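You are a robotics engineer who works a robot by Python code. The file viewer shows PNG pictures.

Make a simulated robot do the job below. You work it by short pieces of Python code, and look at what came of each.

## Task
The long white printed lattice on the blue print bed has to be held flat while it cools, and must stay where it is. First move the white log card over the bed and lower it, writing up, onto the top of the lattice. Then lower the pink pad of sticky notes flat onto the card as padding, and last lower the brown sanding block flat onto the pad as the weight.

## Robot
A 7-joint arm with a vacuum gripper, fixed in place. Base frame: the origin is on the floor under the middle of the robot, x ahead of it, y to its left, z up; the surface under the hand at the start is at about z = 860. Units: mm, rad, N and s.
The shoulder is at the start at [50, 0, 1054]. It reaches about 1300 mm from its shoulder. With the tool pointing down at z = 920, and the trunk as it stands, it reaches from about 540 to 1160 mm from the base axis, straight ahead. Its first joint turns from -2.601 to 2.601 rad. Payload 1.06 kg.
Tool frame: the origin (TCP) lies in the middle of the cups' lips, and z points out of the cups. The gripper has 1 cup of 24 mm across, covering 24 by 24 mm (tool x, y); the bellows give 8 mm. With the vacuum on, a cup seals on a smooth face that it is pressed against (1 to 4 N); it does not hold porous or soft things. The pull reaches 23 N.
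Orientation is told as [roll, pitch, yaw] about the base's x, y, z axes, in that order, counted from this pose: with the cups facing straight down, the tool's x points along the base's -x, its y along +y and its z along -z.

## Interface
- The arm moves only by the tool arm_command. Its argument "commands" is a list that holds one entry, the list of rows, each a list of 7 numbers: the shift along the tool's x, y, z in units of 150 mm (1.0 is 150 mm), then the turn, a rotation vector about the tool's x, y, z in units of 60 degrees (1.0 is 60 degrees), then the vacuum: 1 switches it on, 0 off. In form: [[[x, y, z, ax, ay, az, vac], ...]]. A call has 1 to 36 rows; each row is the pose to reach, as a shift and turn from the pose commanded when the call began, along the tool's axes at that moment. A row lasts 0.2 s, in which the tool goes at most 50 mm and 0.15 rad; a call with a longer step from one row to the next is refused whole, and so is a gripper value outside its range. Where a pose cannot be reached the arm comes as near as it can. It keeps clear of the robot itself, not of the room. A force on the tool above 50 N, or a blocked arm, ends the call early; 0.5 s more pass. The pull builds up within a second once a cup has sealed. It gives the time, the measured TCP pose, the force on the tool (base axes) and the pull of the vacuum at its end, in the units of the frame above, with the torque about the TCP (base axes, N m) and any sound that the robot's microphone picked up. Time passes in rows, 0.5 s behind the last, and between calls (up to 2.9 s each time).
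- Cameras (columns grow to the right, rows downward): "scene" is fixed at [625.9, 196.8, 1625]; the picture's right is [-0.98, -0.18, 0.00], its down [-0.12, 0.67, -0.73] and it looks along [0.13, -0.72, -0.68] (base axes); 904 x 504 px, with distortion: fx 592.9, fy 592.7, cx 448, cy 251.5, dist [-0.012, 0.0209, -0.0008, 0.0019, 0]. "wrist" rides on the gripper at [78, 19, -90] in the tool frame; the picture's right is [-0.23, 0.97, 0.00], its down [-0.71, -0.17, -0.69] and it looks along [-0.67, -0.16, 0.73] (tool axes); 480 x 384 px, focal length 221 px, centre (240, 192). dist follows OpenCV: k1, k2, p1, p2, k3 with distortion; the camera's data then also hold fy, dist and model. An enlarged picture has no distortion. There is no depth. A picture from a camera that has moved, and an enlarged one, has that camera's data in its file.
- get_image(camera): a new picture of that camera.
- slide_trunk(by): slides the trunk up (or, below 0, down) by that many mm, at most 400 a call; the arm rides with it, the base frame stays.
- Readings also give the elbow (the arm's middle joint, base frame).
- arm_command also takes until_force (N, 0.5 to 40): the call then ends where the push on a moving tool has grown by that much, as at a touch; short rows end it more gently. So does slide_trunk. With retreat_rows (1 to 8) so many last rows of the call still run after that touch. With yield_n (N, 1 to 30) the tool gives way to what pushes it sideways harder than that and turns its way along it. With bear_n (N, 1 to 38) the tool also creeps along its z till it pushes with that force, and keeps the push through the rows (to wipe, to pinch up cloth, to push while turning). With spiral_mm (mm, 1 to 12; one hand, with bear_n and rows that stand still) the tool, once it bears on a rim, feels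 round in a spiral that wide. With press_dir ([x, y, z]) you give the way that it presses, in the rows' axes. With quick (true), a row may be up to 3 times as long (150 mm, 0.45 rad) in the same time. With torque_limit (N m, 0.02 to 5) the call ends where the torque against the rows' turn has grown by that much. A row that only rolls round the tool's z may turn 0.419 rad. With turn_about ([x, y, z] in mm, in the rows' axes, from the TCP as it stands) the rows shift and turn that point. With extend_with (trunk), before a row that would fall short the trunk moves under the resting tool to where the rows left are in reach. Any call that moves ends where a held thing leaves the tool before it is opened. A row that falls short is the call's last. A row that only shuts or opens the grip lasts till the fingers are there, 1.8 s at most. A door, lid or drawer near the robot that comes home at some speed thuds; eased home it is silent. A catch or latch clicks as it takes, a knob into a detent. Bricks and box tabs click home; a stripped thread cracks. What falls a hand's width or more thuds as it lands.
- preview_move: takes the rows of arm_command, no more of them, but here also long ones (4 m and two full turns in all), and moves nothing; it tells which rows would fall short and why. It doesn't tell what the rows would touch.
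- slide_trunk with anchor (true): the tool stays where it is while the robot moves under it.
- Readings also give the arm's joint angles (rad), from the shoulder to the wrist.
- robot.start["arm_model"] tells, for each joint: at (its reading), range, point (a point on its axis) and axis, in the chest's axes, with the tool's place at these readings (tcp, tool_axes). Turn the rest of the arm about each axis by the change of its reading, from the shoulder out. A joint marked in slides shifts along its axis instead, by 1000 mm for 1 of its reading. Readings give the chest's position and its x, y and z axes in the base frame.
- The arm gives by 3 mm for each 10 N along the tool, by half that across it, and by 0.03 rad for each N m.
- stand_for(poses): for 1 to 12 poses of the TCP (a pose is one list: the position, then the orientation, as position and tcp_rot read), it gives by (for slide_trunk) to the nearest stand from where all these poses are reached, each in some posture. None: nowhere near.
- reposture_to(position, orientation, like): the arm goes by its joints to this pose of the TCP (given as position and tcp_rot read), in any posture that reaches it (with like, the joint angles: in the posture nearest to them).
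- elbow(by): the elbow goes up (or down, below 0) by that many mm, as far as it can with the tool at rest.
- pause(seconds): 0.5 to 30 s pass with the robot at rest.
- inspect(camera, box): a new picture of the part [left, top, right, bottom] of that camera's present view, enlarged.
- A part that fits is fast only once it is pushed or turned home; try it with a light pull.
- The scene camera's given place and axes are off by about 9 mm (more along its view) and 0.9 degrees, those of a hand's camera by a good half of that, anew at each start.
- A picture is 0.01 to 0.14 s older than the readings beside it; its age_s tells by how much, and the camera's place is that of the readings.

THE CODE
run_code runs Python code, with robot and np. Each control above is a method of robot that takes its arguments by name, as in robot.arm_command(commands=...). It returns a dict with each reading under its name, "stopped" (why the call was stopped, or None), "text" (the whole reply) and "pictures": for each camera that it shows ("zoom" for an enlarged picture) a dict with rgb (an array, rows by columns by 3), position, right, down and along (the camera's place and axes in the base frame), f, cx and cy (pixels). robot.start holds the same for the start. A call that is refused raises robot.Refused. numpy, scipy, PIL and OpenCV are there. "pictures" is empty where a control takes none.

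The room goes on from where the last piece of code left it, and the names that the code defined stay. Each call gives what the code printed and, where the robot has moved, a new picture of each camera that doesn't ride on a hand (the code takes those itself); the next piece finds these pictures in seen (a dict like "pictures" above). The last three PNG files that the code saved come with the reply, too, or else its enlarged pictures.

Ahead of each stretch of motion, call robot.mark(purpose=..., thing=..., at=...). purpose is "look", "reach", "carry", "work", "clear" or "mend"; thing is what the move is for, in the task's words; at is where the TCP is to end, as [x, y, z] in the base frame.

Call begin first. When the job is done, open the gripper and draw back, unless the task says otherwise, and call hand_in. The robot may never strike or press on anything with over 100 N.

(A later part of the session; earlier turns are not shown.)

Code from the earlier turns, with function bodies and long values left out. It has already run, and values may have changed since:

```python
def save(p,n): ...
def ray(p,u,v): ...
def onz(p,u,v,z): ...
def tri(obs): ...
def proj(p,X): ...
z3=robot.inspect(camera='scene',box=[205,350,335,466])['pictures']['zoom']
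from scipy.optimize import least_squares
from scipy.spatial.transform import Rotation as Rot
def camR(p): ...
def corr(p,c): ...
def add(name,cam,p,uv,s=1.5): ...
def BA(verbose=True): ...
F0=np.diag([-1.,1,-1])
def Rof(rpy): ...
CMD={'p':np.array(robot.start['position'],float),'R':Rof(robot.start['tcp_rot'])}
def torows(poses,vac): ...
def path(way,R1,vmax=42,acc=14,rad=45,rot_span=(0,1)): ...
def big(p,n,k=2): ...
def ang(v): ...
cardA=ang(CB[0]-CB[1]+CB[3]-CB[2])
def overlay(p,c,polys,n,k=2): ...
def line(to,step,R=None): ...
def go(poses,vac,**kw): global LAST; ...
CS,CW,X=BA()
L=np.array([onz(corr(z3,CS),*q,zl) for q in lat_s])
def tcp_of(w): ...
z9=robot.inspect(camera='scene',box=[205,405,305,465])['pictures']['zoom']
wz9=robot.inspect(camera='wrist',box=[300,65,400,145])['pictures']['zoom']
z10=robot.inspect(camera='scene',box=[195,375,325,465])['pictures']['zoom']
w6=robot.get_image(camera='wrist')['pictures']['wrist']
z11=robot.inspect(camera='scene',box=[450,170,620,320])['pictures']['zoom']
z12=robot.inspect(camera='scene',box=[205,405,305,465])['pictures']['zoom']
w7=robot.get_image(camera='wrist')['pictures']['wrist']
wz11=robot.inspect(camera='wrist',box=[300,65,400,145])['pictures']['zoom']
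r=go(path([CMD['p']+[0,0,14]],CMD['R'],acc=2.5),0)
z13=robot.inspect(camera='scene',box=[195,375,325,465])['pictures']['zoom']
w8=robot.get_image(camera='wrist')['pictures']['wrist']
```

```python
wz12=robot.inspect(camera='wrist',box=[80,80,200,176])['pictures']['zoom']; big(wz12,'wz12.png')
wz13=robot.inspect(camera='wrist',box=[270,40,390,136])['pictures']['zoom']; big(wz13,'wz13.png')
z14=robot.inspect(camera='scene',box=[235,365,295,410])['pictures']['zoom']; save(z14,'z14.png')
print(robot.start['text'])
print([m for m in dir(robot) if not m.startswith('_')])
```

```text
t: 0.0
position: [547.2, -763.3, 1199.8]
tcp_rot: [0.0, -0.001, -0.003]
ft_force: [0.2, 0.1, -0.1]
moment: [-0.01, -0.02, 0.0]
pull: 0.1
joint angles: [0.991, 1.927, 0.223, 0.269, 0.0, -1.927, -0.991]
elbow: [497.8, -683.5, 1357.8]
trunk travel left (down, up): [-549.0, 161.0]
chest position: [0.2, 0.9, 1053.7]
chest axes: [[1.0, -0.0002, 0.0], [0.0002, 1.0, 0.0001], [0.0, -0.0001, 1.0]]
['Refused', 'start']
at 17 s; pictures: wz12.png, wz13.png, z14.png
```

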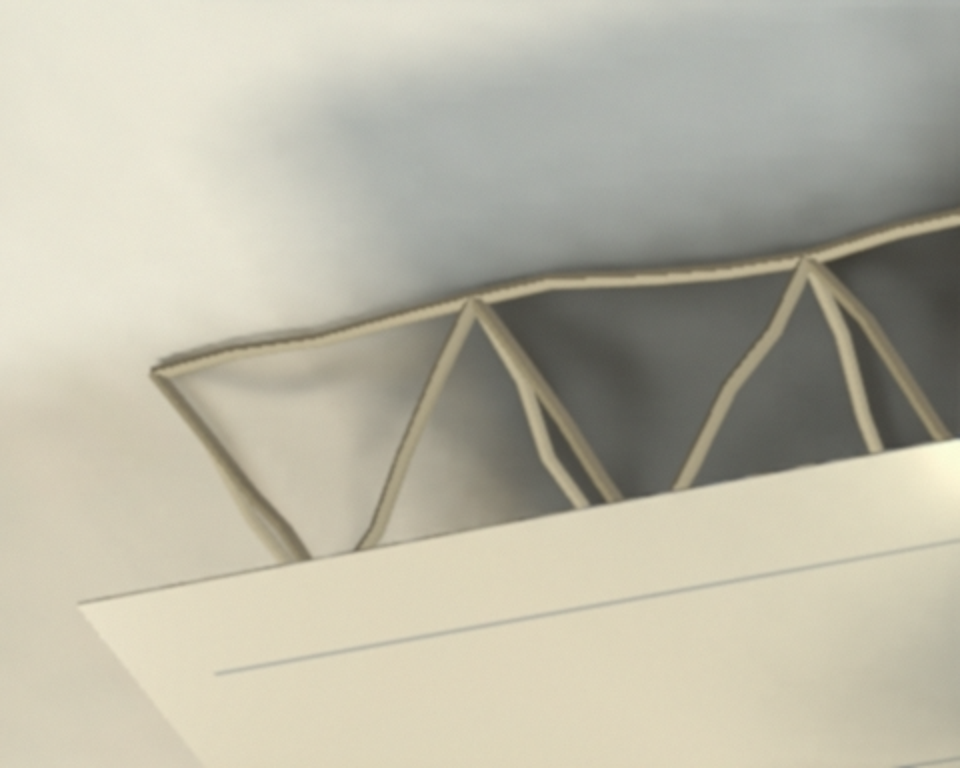

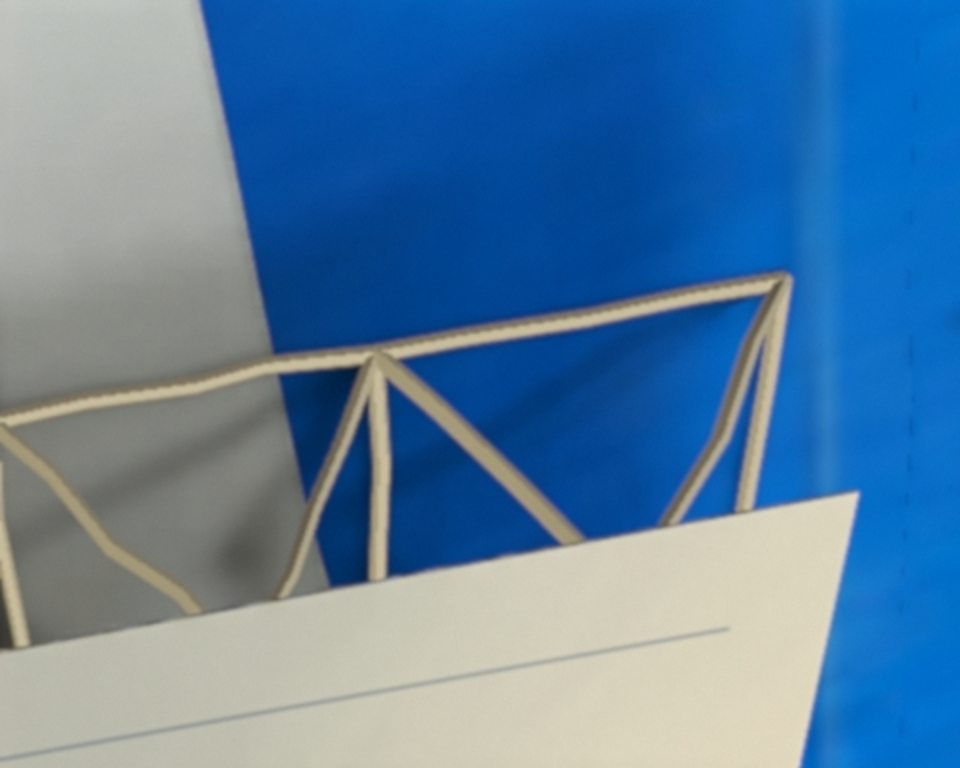

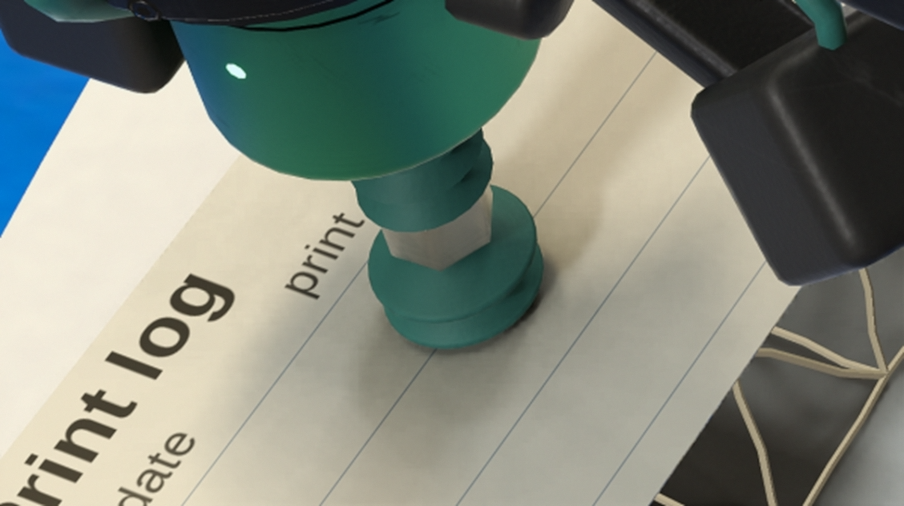

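```python
z3c=corr(z3,CS)
aps=[[(495,40),(559,62),(623,83)],[(452,97),(516,122),(582,139)],[(407,156),(474,180),(540,201)],[(359,217),(428,239),(495,268)],[(311,280),(381,306),(452,333)],[(260,349),(330,376),(403,400)]]
for i,row in enumerate(aps):
    out=[]
    for j,q in enumerate(row):
        a,b=(i+.5)/6,(j+.5)/3;c=(1-a)*((1-b)*L[0]+b*L[1])+a*((1-b)*L[3]+b*L[2])
        o,d=ray(z3c,*q);t=((c-o)[:2]@d[:2])/(d[:2]@d[:2]);out.append((o+t*d)[2])
    print(np.array(out))
robot.mark(purpose='mend',thing='white log card',at=[973.,-221.5,927.5])
r=go(line([972.8,-221.4,927],2.0),0,until_force=1.5)
r=robot.pause(seconds=4.0);print(r['text'])
z15=robot.inspect(camera='scene',box=[195,375,325,465])['pictures']['zoom']; save(z15,'z15.png')
w9=robot.get_image(camera='wrist')['pictures']['wrist'];overlay(w9,CW,[L],'w9.png');print(tcp_of(w9))
```

```text
[926.1 925.6 925.9]
[925.9 924.5 927.1]
[925.9 925.1 926.4]
[926.4 926.8 924.7]
[926.8 925.8 924.5]
[925.8 925.1 925.6]
t: 19.3
position: [972.2, -219.8, 926.2]
tcp_rot: [0.0, 0.0, -0.15]
ft_force: [0.5, 1.2, 1.0]
moment: [-0.04, -0.02, 0.0]
pull: 0.1
joint angles: [0.234, 1.639, 0.22, 0.251, 0.0, -1.639, -0.084]
elbow: [876.1, -195.8, 1112.1]
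joints allow a turn about the tool's z of: [2.967, -2.793]
trunk travel left (down, up): [-549.0, 161.0]
chest position: [0.1, 1.1, 1053.7]
chest axes: [[1.0, 0.0, 0.0001], [0.0, 1.0, -0.0001], [-0.0001, 0.0001, 1.0]]
t: 23.4
position: [972.1, -219.9, 926.1]
tcp_rot: [0.0, 0.0, -0.15]
ft_force: [-0.1, 0.6, 0.3]
mean force: [0.0, 0.33, 0.76]
moment: [0.0, -0.01, 0.0]
pull: 0.0
joint angles: [0.234, 1.639, 0.22, 0.251, 0.0, -1.639, -0.084]
elbow: [876.1, -195.8, 1112.1]
trunk travel left (down, up): [-549.0, 161.0]
chest position: [0.1, 1.0, 1053.7]
chest axes: [[1.0, 0.0, 0.0001], [0.0, 1.0, -0.0001], [-0.0001, 0.0001, 1.0]]
(array([ 972.5, -221.2,  924.5]), [-0.0021, -0.0008, -0.152])
at 23 s; pictures: scene, z15.png, w9.png
```

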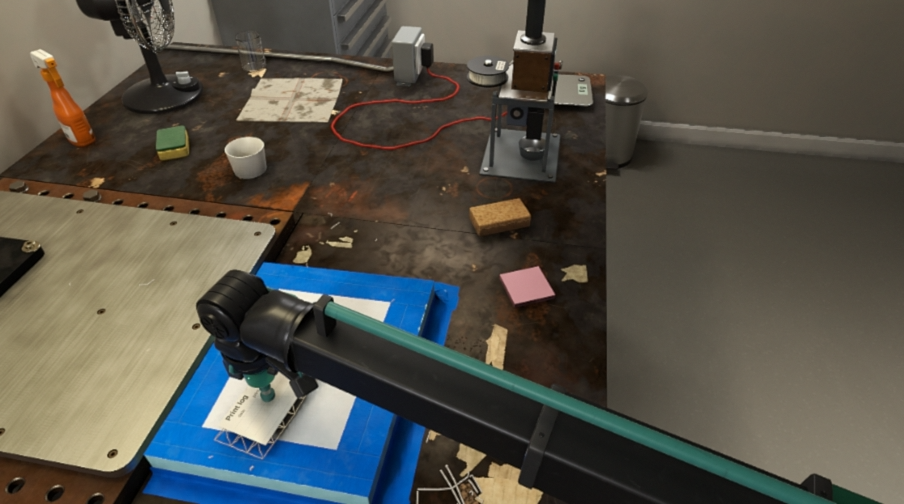

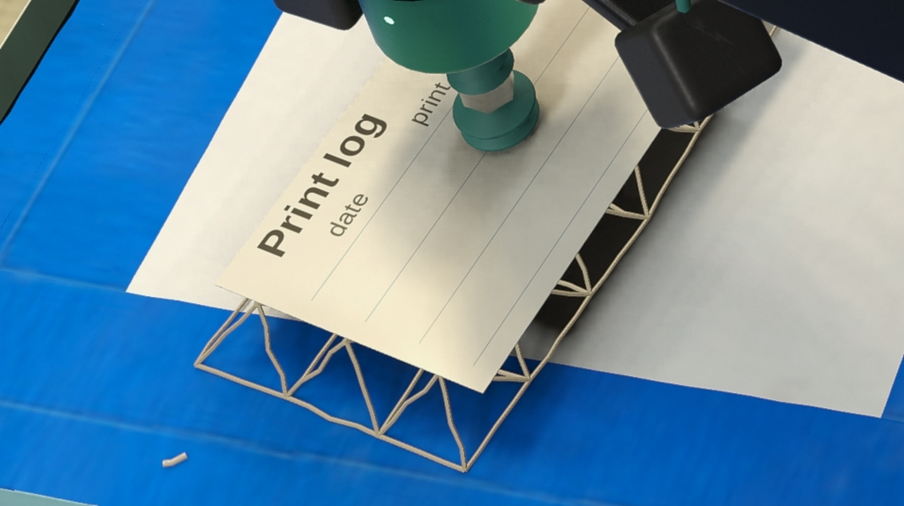

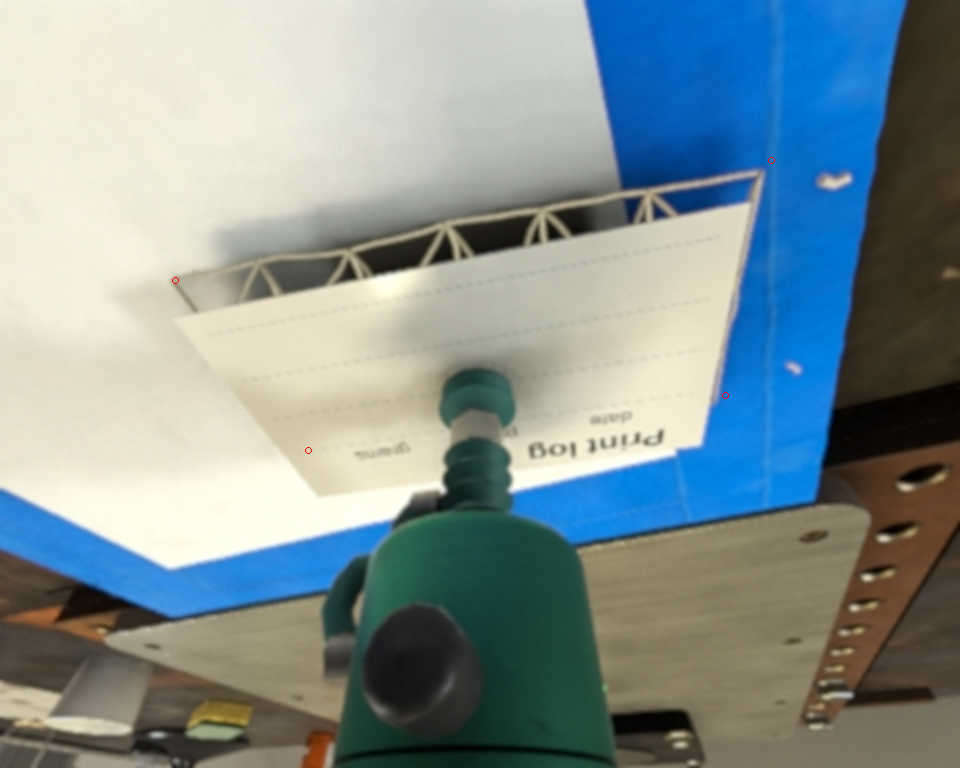

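```python
e1=robot.inspect(camera='scene',box=[330,400,470,504])['pictures']['zoom']; save(e1,'e1.png')
e2=robot.inspect(camera='scene',box=[380,265,490,360])['pictures']['zoom']; save(e2,'e2.png')
e3=robot.inspect(camera='scene',box=[110,420,260,504])['pictures']['zoom']; save(e3,'e3.png')
```

```text
at 23 s; pictures: e1.png, e2.png, e3.png
```

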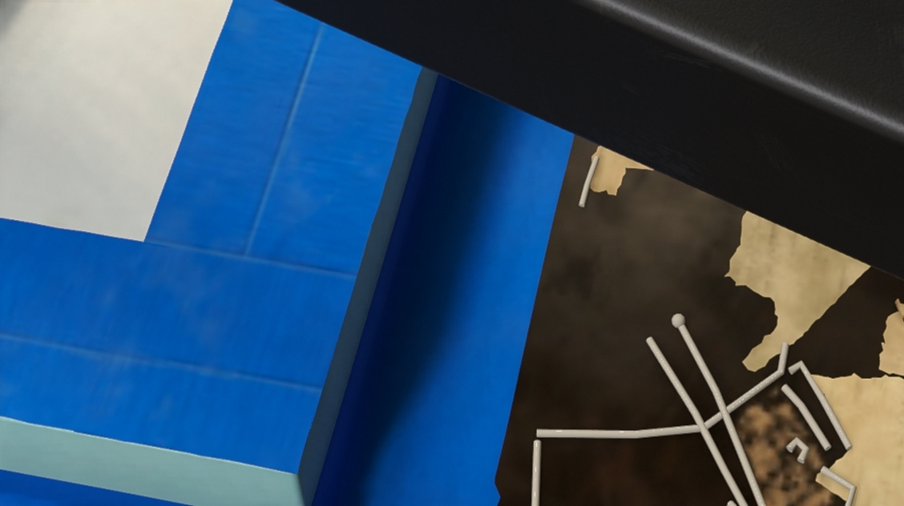

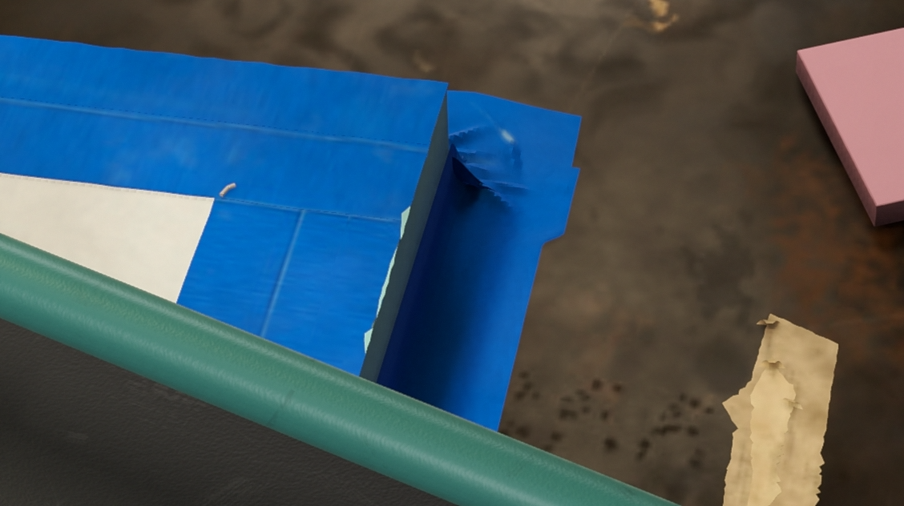

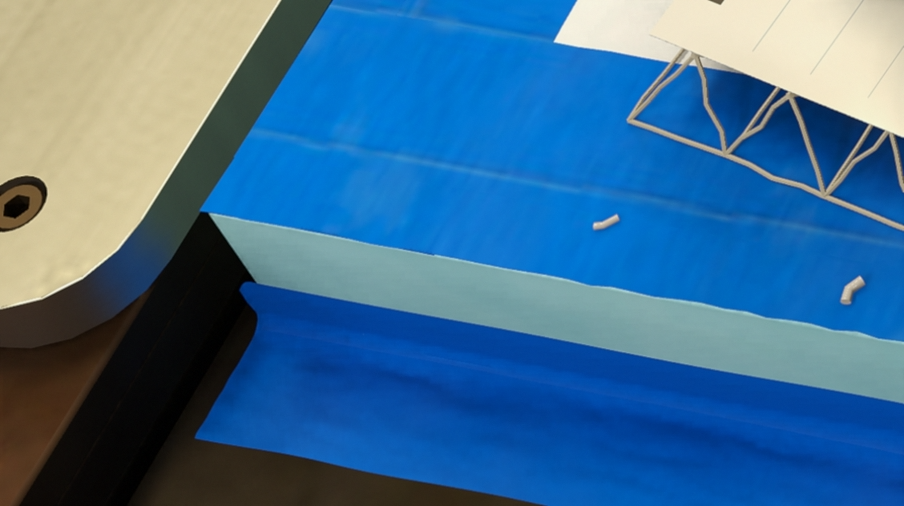

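```python
robot.mark(purpose='mend',thing='white log card',at=[742.,-488.,868.])
yawW=np.radians(92-cardA)
ps=path([[972.8,-221.4,975],[742,-488,975],[742,-488,868]],Rof([0,0,yawW]),vmax=30,acc=5,rad=35,rot_span=(0.15,0.8))
print(len(ps),robot.preview_move(commands=torows(ps,0))['text'])
vac=[0 if (i<8 and p[2]<950) else 1 for i,(p,R) in enumerate(ps)]
r=go(ps,vac)
w10=robot.get_image(camera='wrist')['pictures']['wrist'];overlay(w10,CW,[[X['bed0'],X['bed0']-[0,0,50]]],'w10.png');print(tcp_of(w10))
z16=robot.inspect(camera='scene',box=[400,255,540,365])['pictures']['zoom']; save(z16,'z16.png')
```

```text
23 every row is in reach
t: 28.3
position: [742.2, -488.0, 867.0]
tcp_rot: [-0.003, 0.002, 0.073]
ft_force: [0.4, 0.0, 0.0]
moment: [-0.02, -0.01, 0.01]
pull: 8.0
joint angles: [0.613, 1.578, 0.169, 0.197, -0.003, -1.576, -0.686]
elbow: [661.1, -429.2, 1060.0]
joints allow a turn about the tool's z of: [3.665, -2.269]
trunk travel left (down, up): [-549.0, 161.0]
chest position: [0.2, 0.9, 1053.7]
chest axes: [[1.0, 0.0, 0.0], [0.0, 1.0, 0.0001], [0.0, -0.0001, 1.0]]
(array([ 742.4, -487.6,  867.4]), [-0.0046, 0.0002, 0.0723])
at 28 s; pictures: scene, w10.png, z16.png
```

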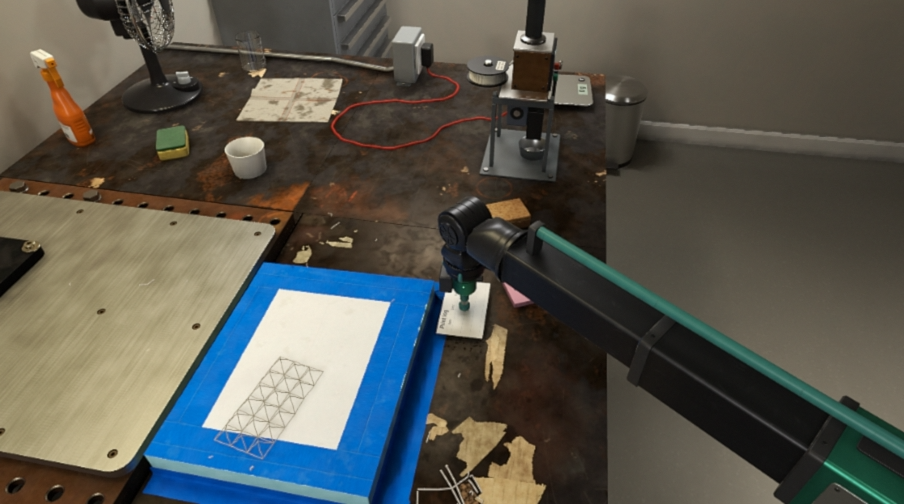

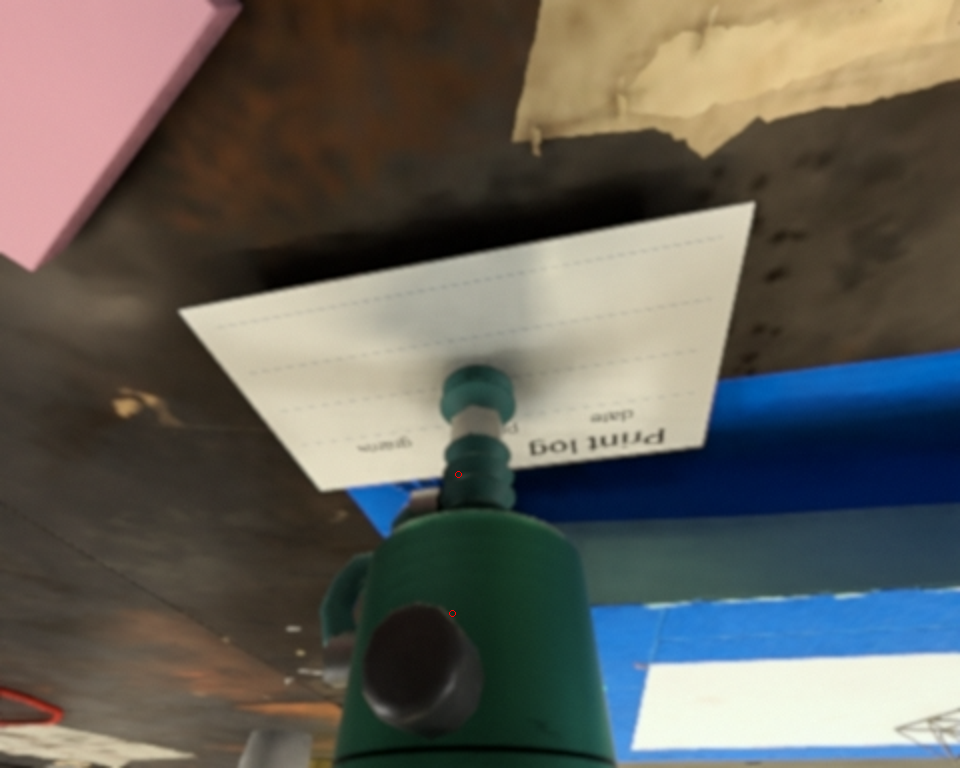

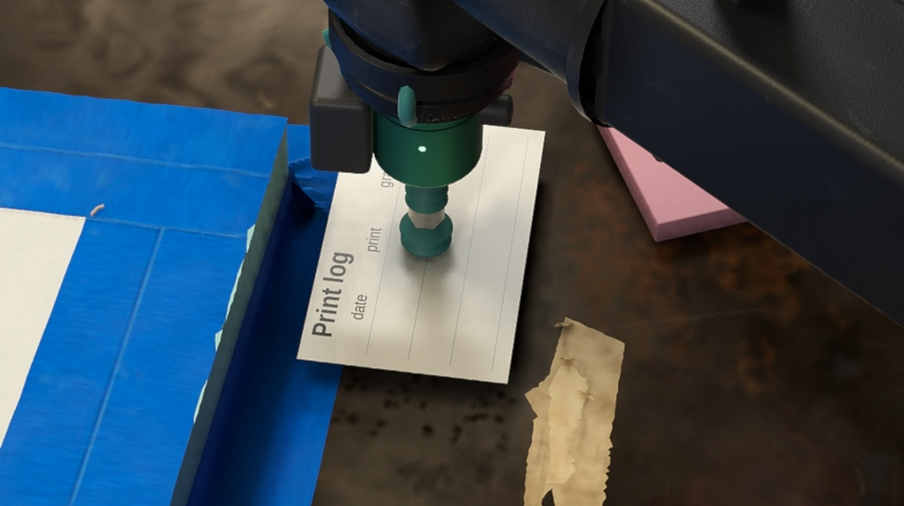

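```python
robot.mark(purpose='mend',thing='white log card',at=[780.,-488.,866.])
ps=line([780,-488,866],3.0)
r=go(ps+[ps[-1]]*2,0,until_force=5)
w11=robot.get_image(camera='wrist')['pictures']['wrist'];big(w11,'w11.png');print(tcp_of(w11))
z17=robot.inspect(camera='scene',box=[400,255,540,365])['pictures']['zoom']; save(z17,'z17.png')
```

```text
t: 31.5
position: [780.8, -486.9, 865.6]
tcp_rot: [0.001, 0.002, 0.074]
ft_force: [0.3, 0.1, -0.7]
mean force: [0.17, -0.07, -0.4]
moment: [-0.03, -0.03, -0.02]
pull: 0.1
joint angles: [0.588, 1.574, 0.185, 0.213, 0.0, -1.576, -0.661]
elbow: [696.3, -431.7, 1055.1]
joints allow a turn about the tool's z of: [3.665, -2.269]
trunk travel left (down, up): [-549.0, 161.0]
chest position: [0.2, 1.0, 1053.7]
chest axes: [[1.0, 0.0, 0.0], [0.0, 1.0, 0.0], [0.0, 0.0, 1.0]]
(array([ 779.9, -486.5,  864.4]), [0.0016, -0.0003, 0.073])
at 32 s; pictures: scene, w11.png, z17.png
```

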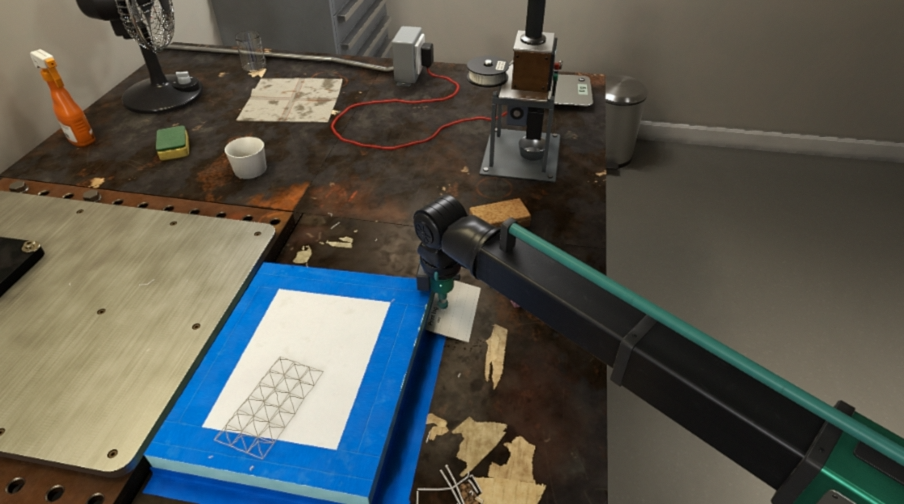

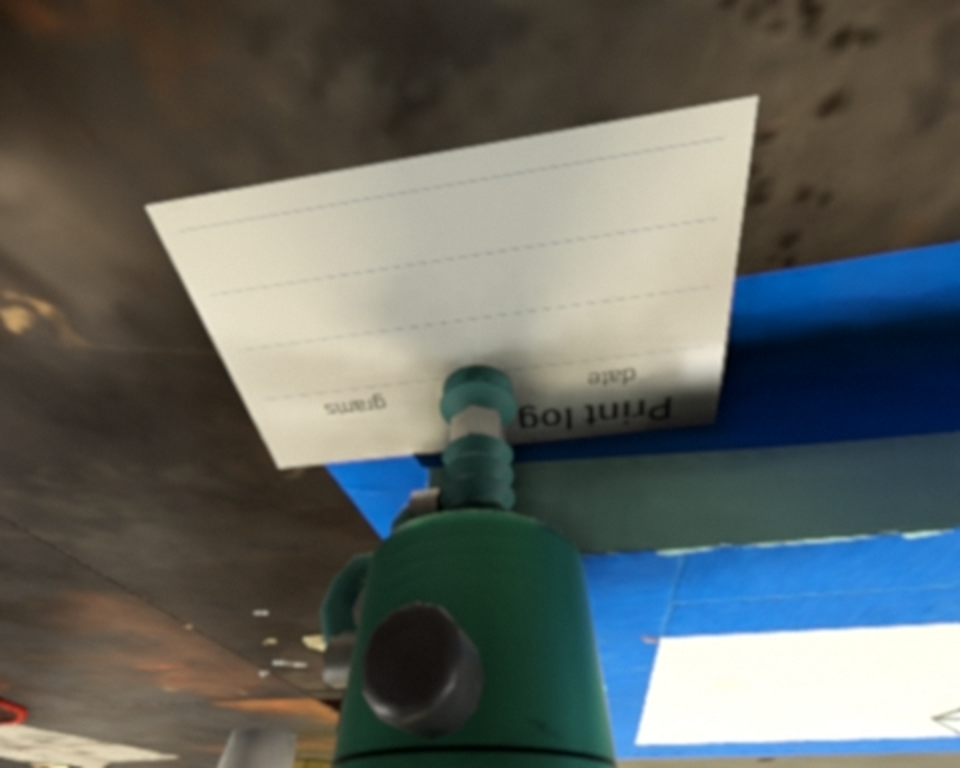

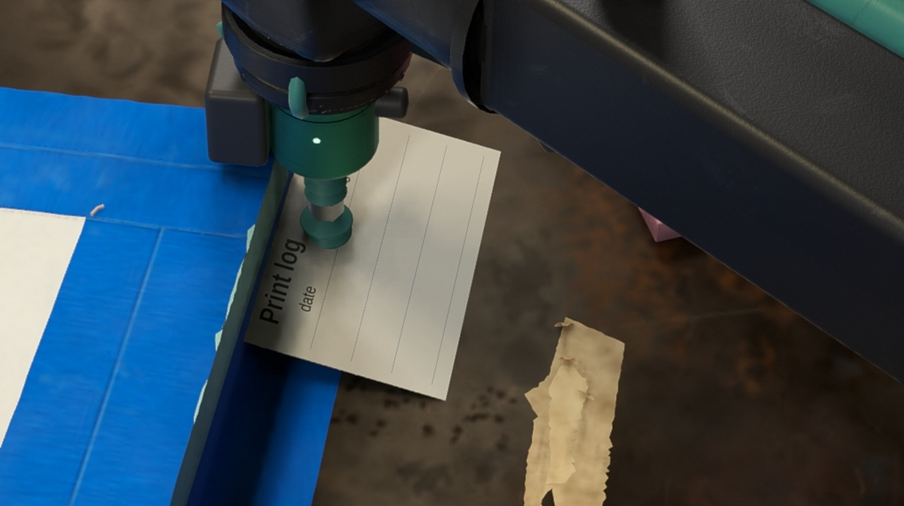

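```python
robot.mark(purpose='mend',thing='white log card',at=[822.,-523.,866.])
ps=line([780,-523.5,866],5.0)
x=780;yw=yawW
for dx,dy in zip([3,3.5,4,4.5,5,5,5,5,5,2],[.13,.14,.14,.14,.12,.08,.04,0,0,0]):
    x+=dx;yw-=dy;ps.append((np.array([x,-523.5,866]),Rof([0,0,yw])))
r=go(ps,0,until_force=5)
w12=robot.get_image(camera='wrist')['pictures']['wrist'];big(w12,'w12.png');print(tcp_of(w12))
z18=robot.inspect(camera='scene',box=[380,245,520,355])['pictures']['zoom']; save(z18,'z18.png')
```

```text
t: 34.8
position: [793.0, -521.7, 864.7]
tcp_rot: [0.0, 0.004, -0.4]
ft_force: [-1.9, -1.0, 1.0]
moment: [-0.02, -0.02, 0.0]
pull: 0.1
joint angles: [0.613, 1.574, 0.201, 0.227, 0.0, -1.578, -0.213]
elbow: [709.9, -466.0, 1056.8]
joints allow a turn about the tool's z of: [3.142, -2.793]
trunk travel left (down, up): [-549.0, 161.0]
chest position: [0.2, 1.0, 1053.7]
chest axes: [[1.0, 0.0, 0.0], [0.0, 1.0, 0.0], [0.0, 0.0, 1.0]]
stopped in row 13: the force on the tool changed by as much as was asked; the commanded pose now lies on the row's line, as far along as the tool got
(array([ 790.6, -523.3,  864.3]), [-0.0003, 0.0021, -0.4003])
at 35 s; pictures: scene, w12.png, z18.png
```

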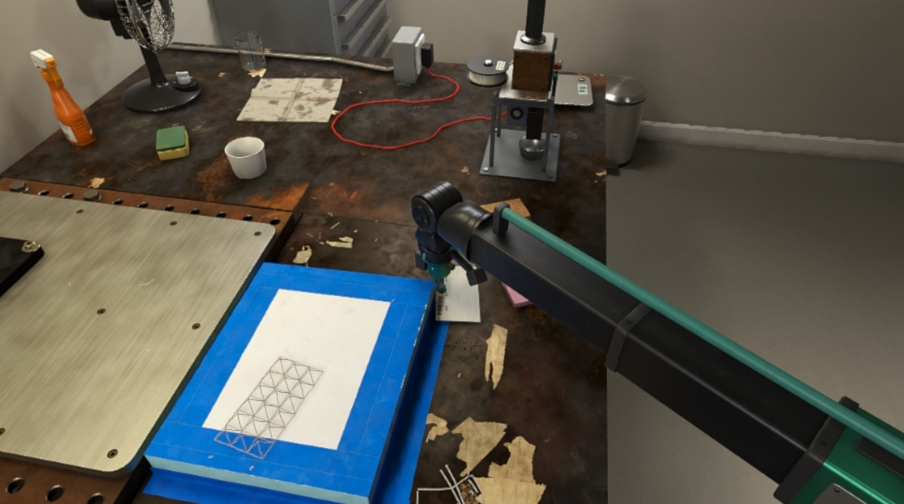

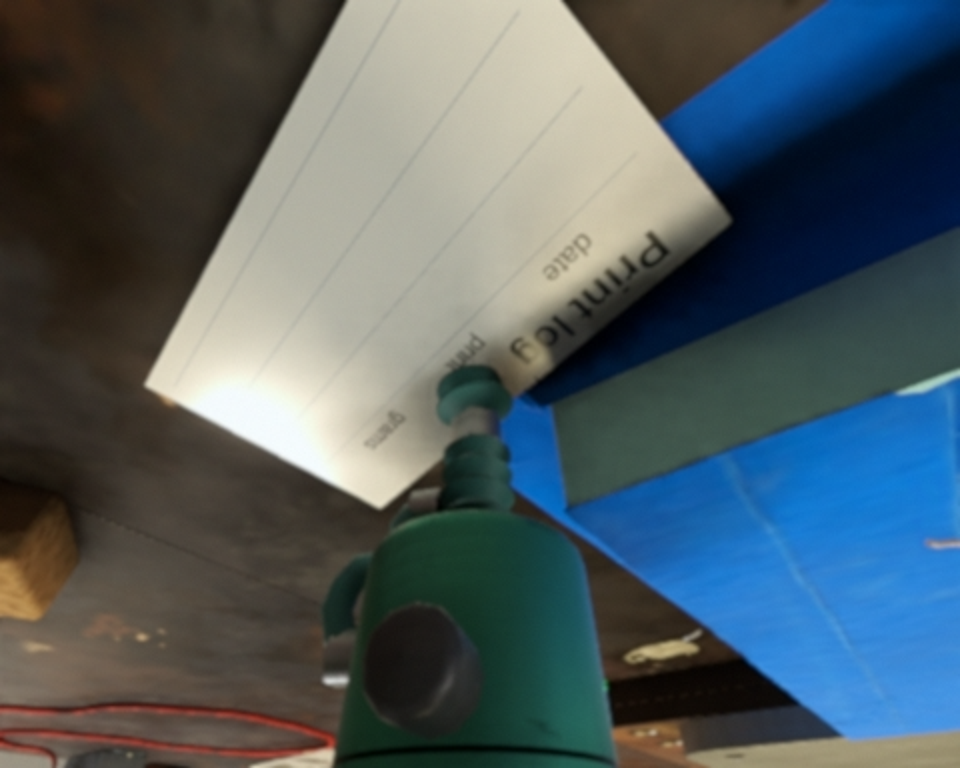

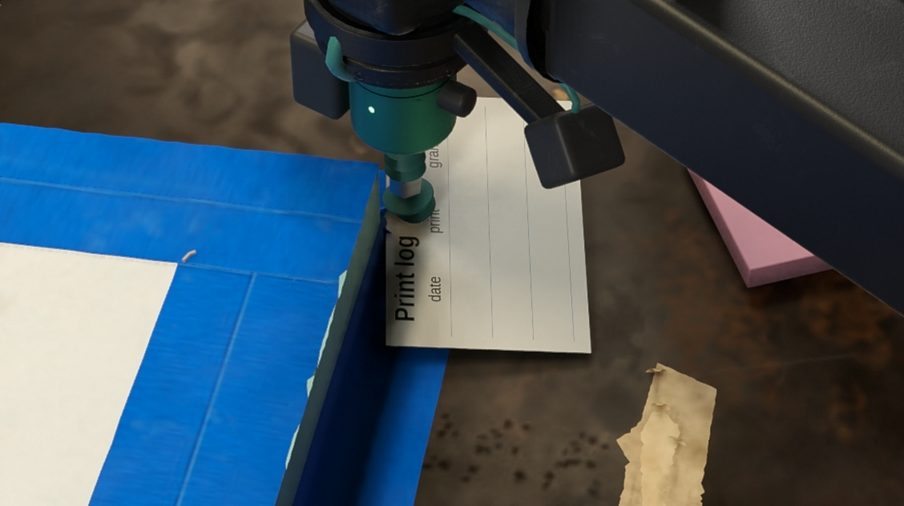

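```python
wz14=robot.inspect(camera='wrist',box=[190,150,310,246])['pictures']['zoom']; big(wz14,'wz14.png')
z19=robot.inspect(camera='scene',box=[415,265,475,315])['pictures']['zoom']; save(z19,'z19.png')
wc=corr(w12,CW);sc=corr(z18,CS)
print(tri([(wc,732/2,220/2),(sc,386,345)]),onz(sc,591,353,861),onz(wc,145/2,384/2,861))
print([(p.round(1).tolist(),round(float(Rot.from_matrix(R@F0).as_euler('xyz')[2]),3)) for p,R in ps[9:14]])
```

```text
(array([ 785.9, -454.5,  868.2]), [0.2, 0.2]) [ 711.9 -470.9  861. ] [ 737.1 -607.8  861. ]
[([786.5, -523.5, 866.0], -0.198), ([790.5, -523.5, 866.0], -0.338), ([795.0, -523.5, 866.0], -0.478), ([800.0, -523.5, 866.0], -0.598), ([805.0, -523.5, 866.0], -0.678)]
at 35 s; pictures: wz14.png, z19.png
```

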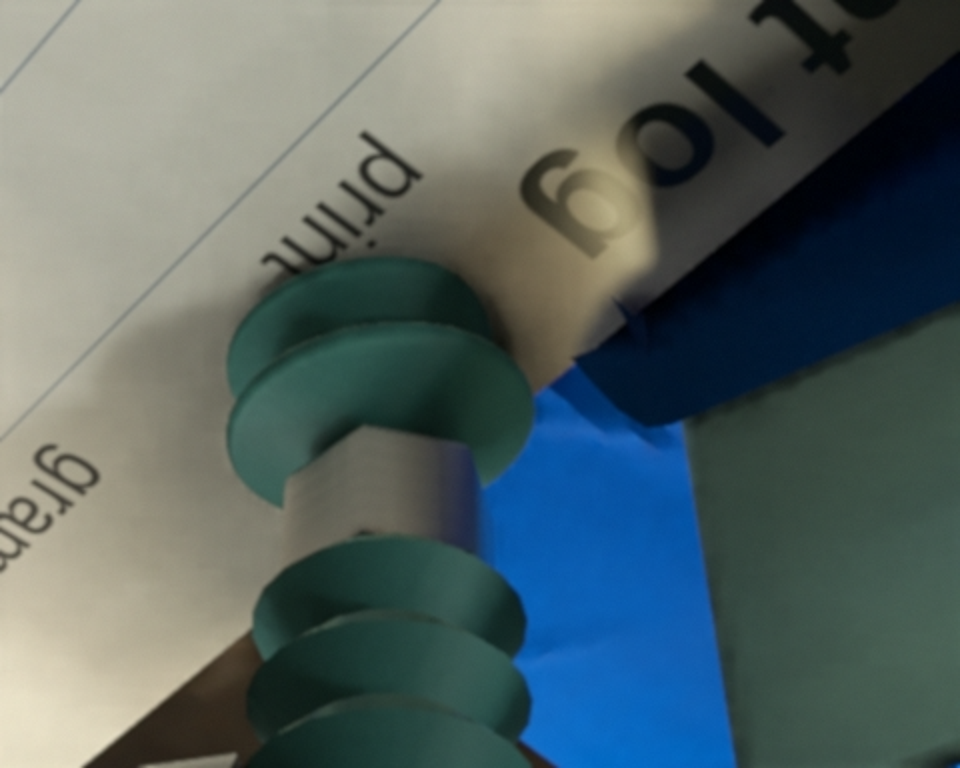

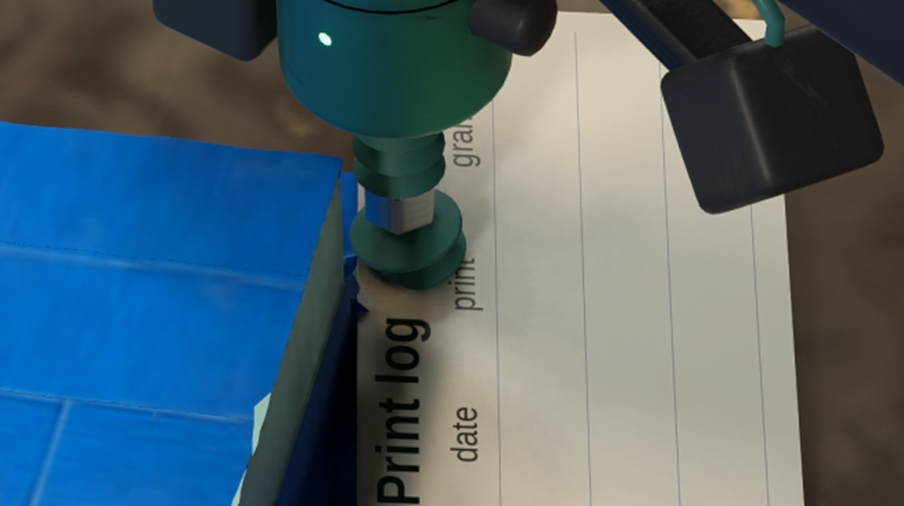

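```python
CARD=np.array([[38,63.5,0],[38,-63.5,0],[-38,-63.5,0],[-38,63.5,0]])
def fitcard(obs,x0):
    def res(x):
        P=x[:3]+Rot.from_euler('xyz',x[3:]).apply(CARD);return np.concatenate([proj(p,P[i])-[u,v] for i,p,u,v in obs])
    s=least_squares(res,x0,x_scale=[1,1,1,.02,.02,.02]);x=s.x
    print('card',x[:3],np.degrees(x[3:]),'res',np.abs(s.fun).max().round(1));P=x[:3]+Rot.from_euler('xyz',x[3:]).apply(CARD);print(P);return x,P
fitcard([(0,wc,366,110),(0,sc,386,345),(3,sc,591,353),(2,wc,72.5,192),(1,wc,190.5,254)],[760,-525,868,0,0,.2])
a=corr(w11,CW);b=corr(z17,CS)
fitcard([(0,a,358,211.5),(1,a,139.5,234.5),(2,a,72.5,103),(3,a,379,48),(2,b,501,151),(3,b,446,401)],[760,-490,868,0,0,.0])
CMD['p']=np.array([792.5,-523.5,866]);CMD['R']=Rof([0,0,-0.40])
robot.mark(purpose='mend',thing='white log card',at=[790.,-525.,871.])
ps=line([790,-525,871],2.5)
r=go(ps+[ps[-1]]*2,0)
w13=robot.get_image(camera='wrist')['pictures']['wrist'];big(w13,'w13.png');print(tcp_of(w13))
z20=robot.inspect(camera='scene',box=[380,245,520,355])['pictures']['zoom']; save(z20,'z20.png')
```

```text
card [ 760.9 -524.2  869.8] [-4.1 -4.5 11.4] res 0.7
[[ 785.9 -454.5  868.3]
 [ 810.2 -578.8  877.3]
 [ 735.9 -593.8  871.3]
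 [ 711.6 -469.5  862.4]]
card [ 760.9 -487.4  868.8] [ -0.1 -12.4  -0.3] res 0.9
[[ 798.3 -424.1  876.8]
 [ 797.6 -551.1  877.1]
 [ 723.4 -550.8  860.9]
 [ 724.1 -423.8  860.5]]
t: 35.8
position: [789.2, -523.1, 869.9]
tcp_rot: [0.0, 0.004, -0.4]
ft_force: [0.2, -0.5, -1.0]
mean force: [-0.3, 0.21, -0.48]
moment: [0.0, 0.0, 0.04]
pull: 0.0
joint angles: [0.616, 1.58, 0.201, 0.227, 0.0, -1.583, -0.216]
elbow: [708.0, -463.6, 1062.2]
joints allow a turn about the tool's z of: [3.142, -2.793]
trunk travel left (down, up): [-549.0, 161.0]
chest position: [0.2, 0.9, 1053.7]
chest axes: [[1.0, 0.0001, 0.0], [-0.0001, 1.0, 0.0001], [0.0, -0.0001, 1.0]]
(array([ 789.9, -524. ,  869.2]), [0.0015, 0.0038, -0.4])
at 36 s; pictures: scene, w13.png, z20.png
```

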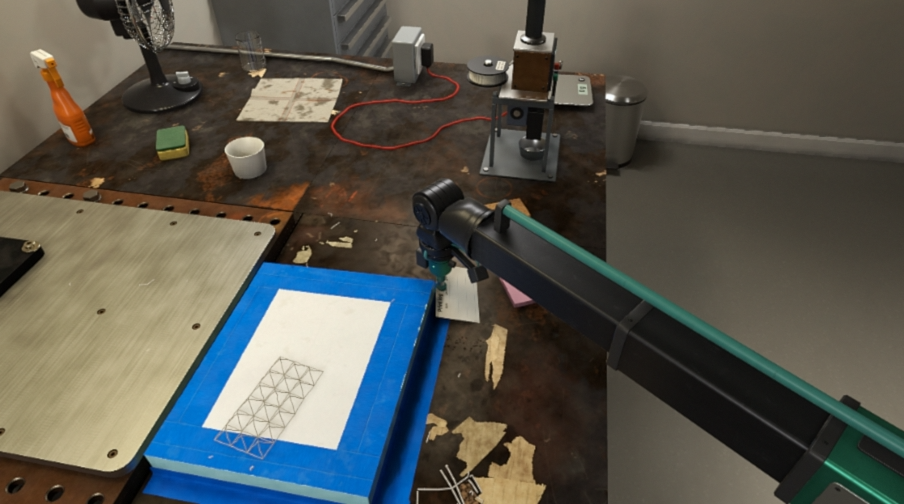

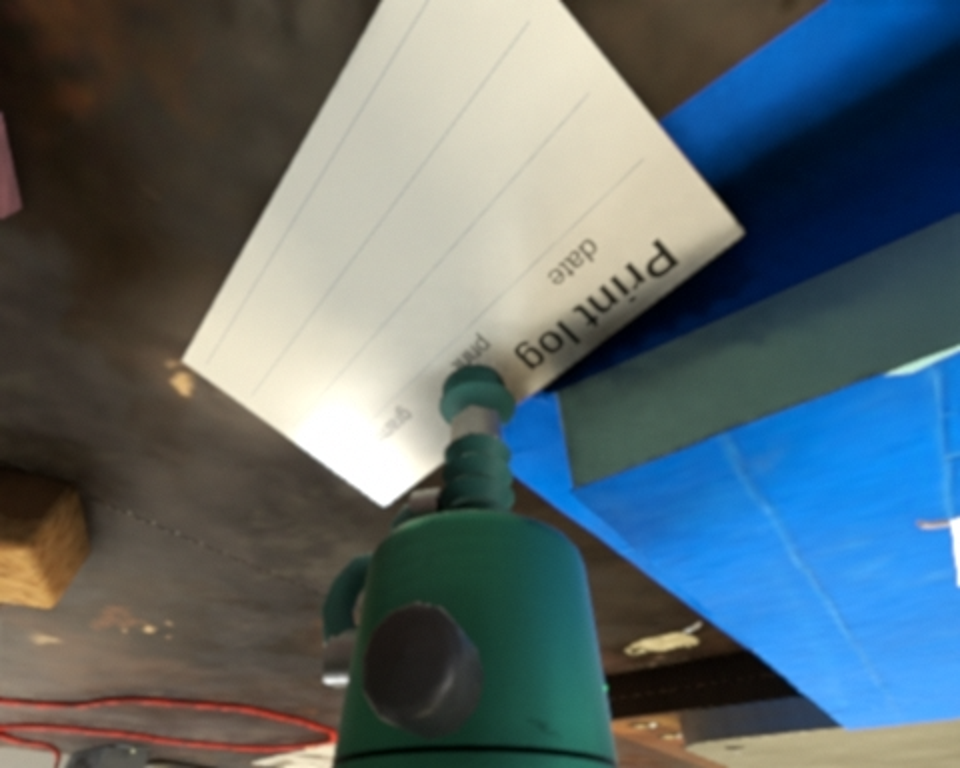

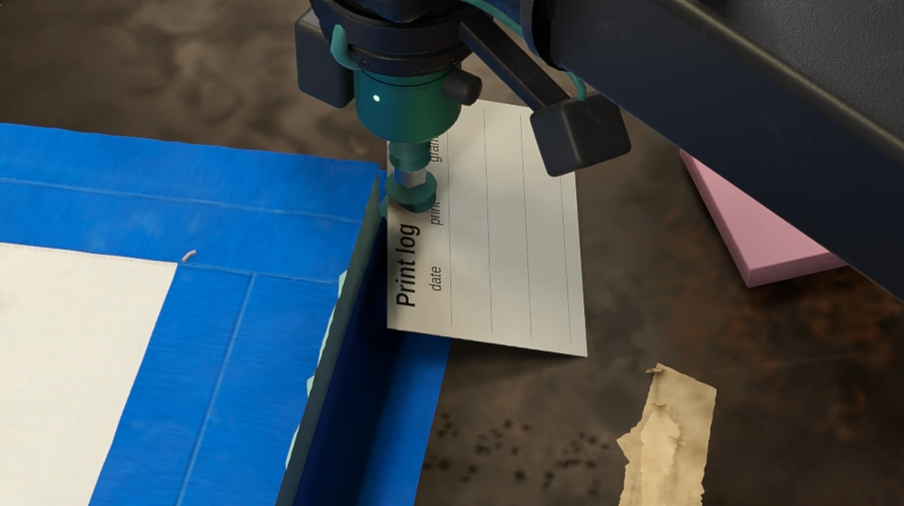

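```python
robot.mark(purpose='mend',thing='white log card',at=[830.,-525.,870.])
ps=[];x=790;yw=-0.40
for i,(dx,dy) in enumerate(zip([3,4,4,4.5,5,5,5,5,4.5],[.1,.12,.1,.06,.02,0,0,0,0])):
    x+=dx;yw-=dy;ps.append((np.array([x,-525,871-i/8]),Rof([0,0,yw])))
r=go(ps,0,until_force=3)
w14=robot.get_image(camera='wrist')['pictures']['wrist'];big(w14,'w14.png');print(tcp_of(w14))
z21=robot.inspect(camera='scene',box=[380,245,520,355])['pictures']['zoom']; save(z21,'z21.png')
```

```text
t: 38.1
position: [828.9, -522.7, 868.4]
tcp_rot: [0.001, 0.005, -0.8]
ft_force: [0.0, 0.0, 0.7]
moment: [-0.02, 0.01, -0.03]
pull: 0.0
joint angles: [0.592, 1.58, 0.216, 0.243, 0.0, -1.583, 0.209]
elbow: [747.5, -467.0, 1059.3]
joints allow a turn about the tool's z of: [2.793, -3.142]
trunk travel left (down, up): [-549.0, 161.0]
chest position: [0.1, 1.0, 1053.7]
chest axes: [[1.0, 0.0, 0.0001], [0.0, 1.0, 0.0], [-0.0001, 0.0, 1.0]]
(array([ 826.8, -524.1,  869.3]), [-0.0008, 0.0039, -0.801])
at 38 s; pictures: scene, w14.png, z21.png
```

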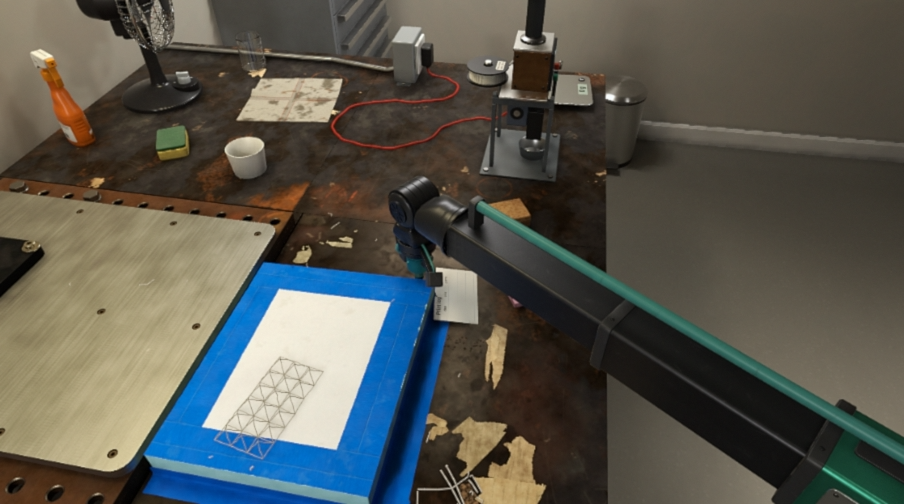

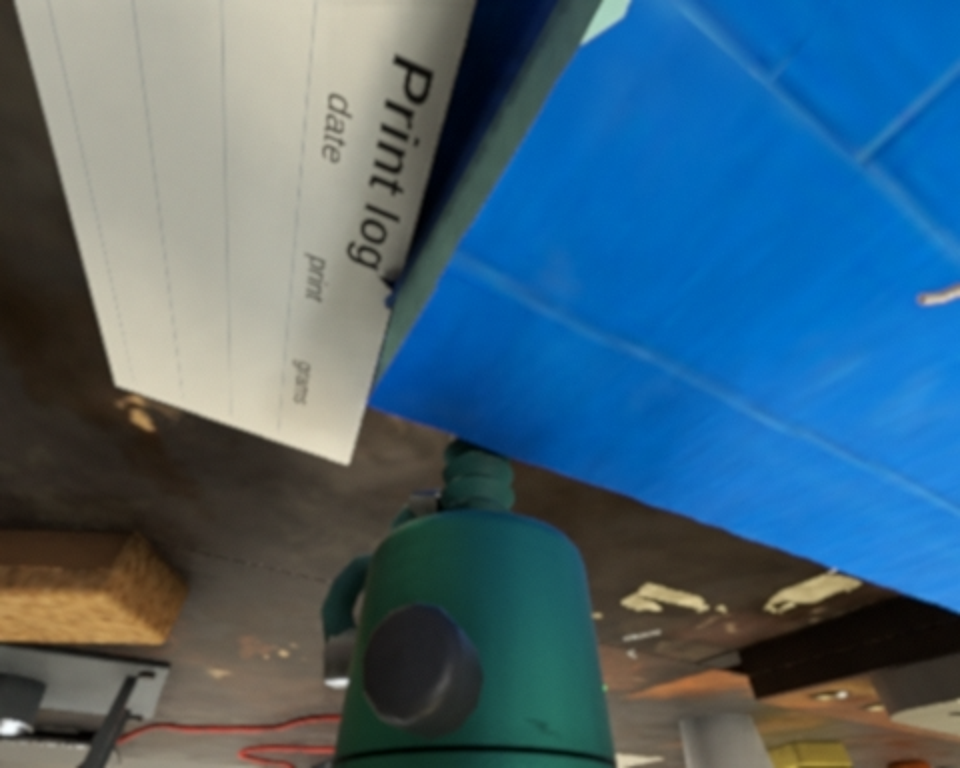

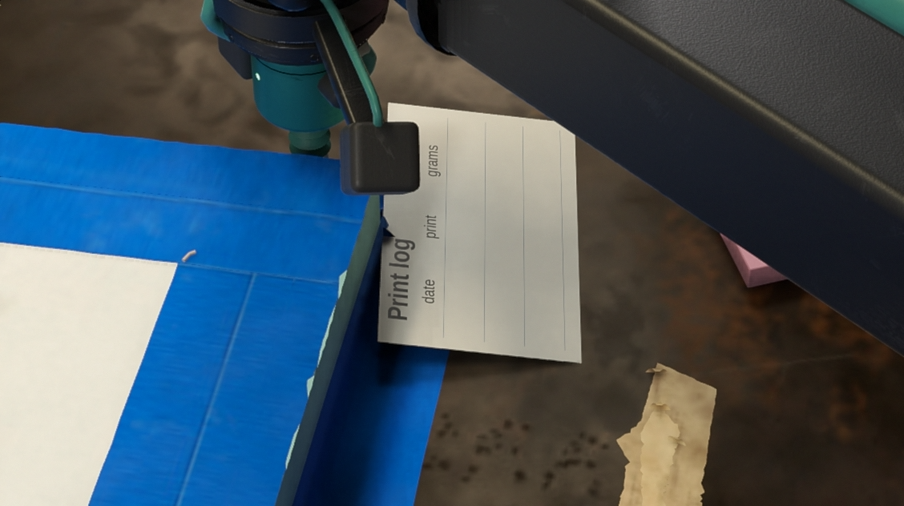

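```python
a=corr(w14,CW);b=corr(z21,CS)
xc,PC=fitcard([(1,a,349/2,465/2),(2,a,115/2,385/2),(0,b,378.5,341),(1,b,388.5,103),(3,b,581.5,362.5)],[760,-520,868,0,0,.2])
print(Rot.from_euler('xyz',xc[3:]).apply([0,0,1]).round(3).tolist())
z22=robot.inspect(camera='scene',box=[415,255,500,335])['pictures']['zoom']; overlay(z22,CS,[PC],'z22.png',1)
wz15=robot.inspect(camera='wrist',box=[130,100,250,240])['pictures']['zoom']; big(wz15,'wz15.png')
```

```text
card [ 761.9 -519.9  868.9] [-0.1 -8.   9.8] res 2.6
[[ 788.2 -450.9  874. ]
 [ 809.7 -576.1  874.3]
 [ 735.6 -588.8  863.7]
 [ 714.  -463.7  863.4]]
[-0.138, -0.021, 0.99]
at 38 s; pictures: z22.png, wz15.png
```

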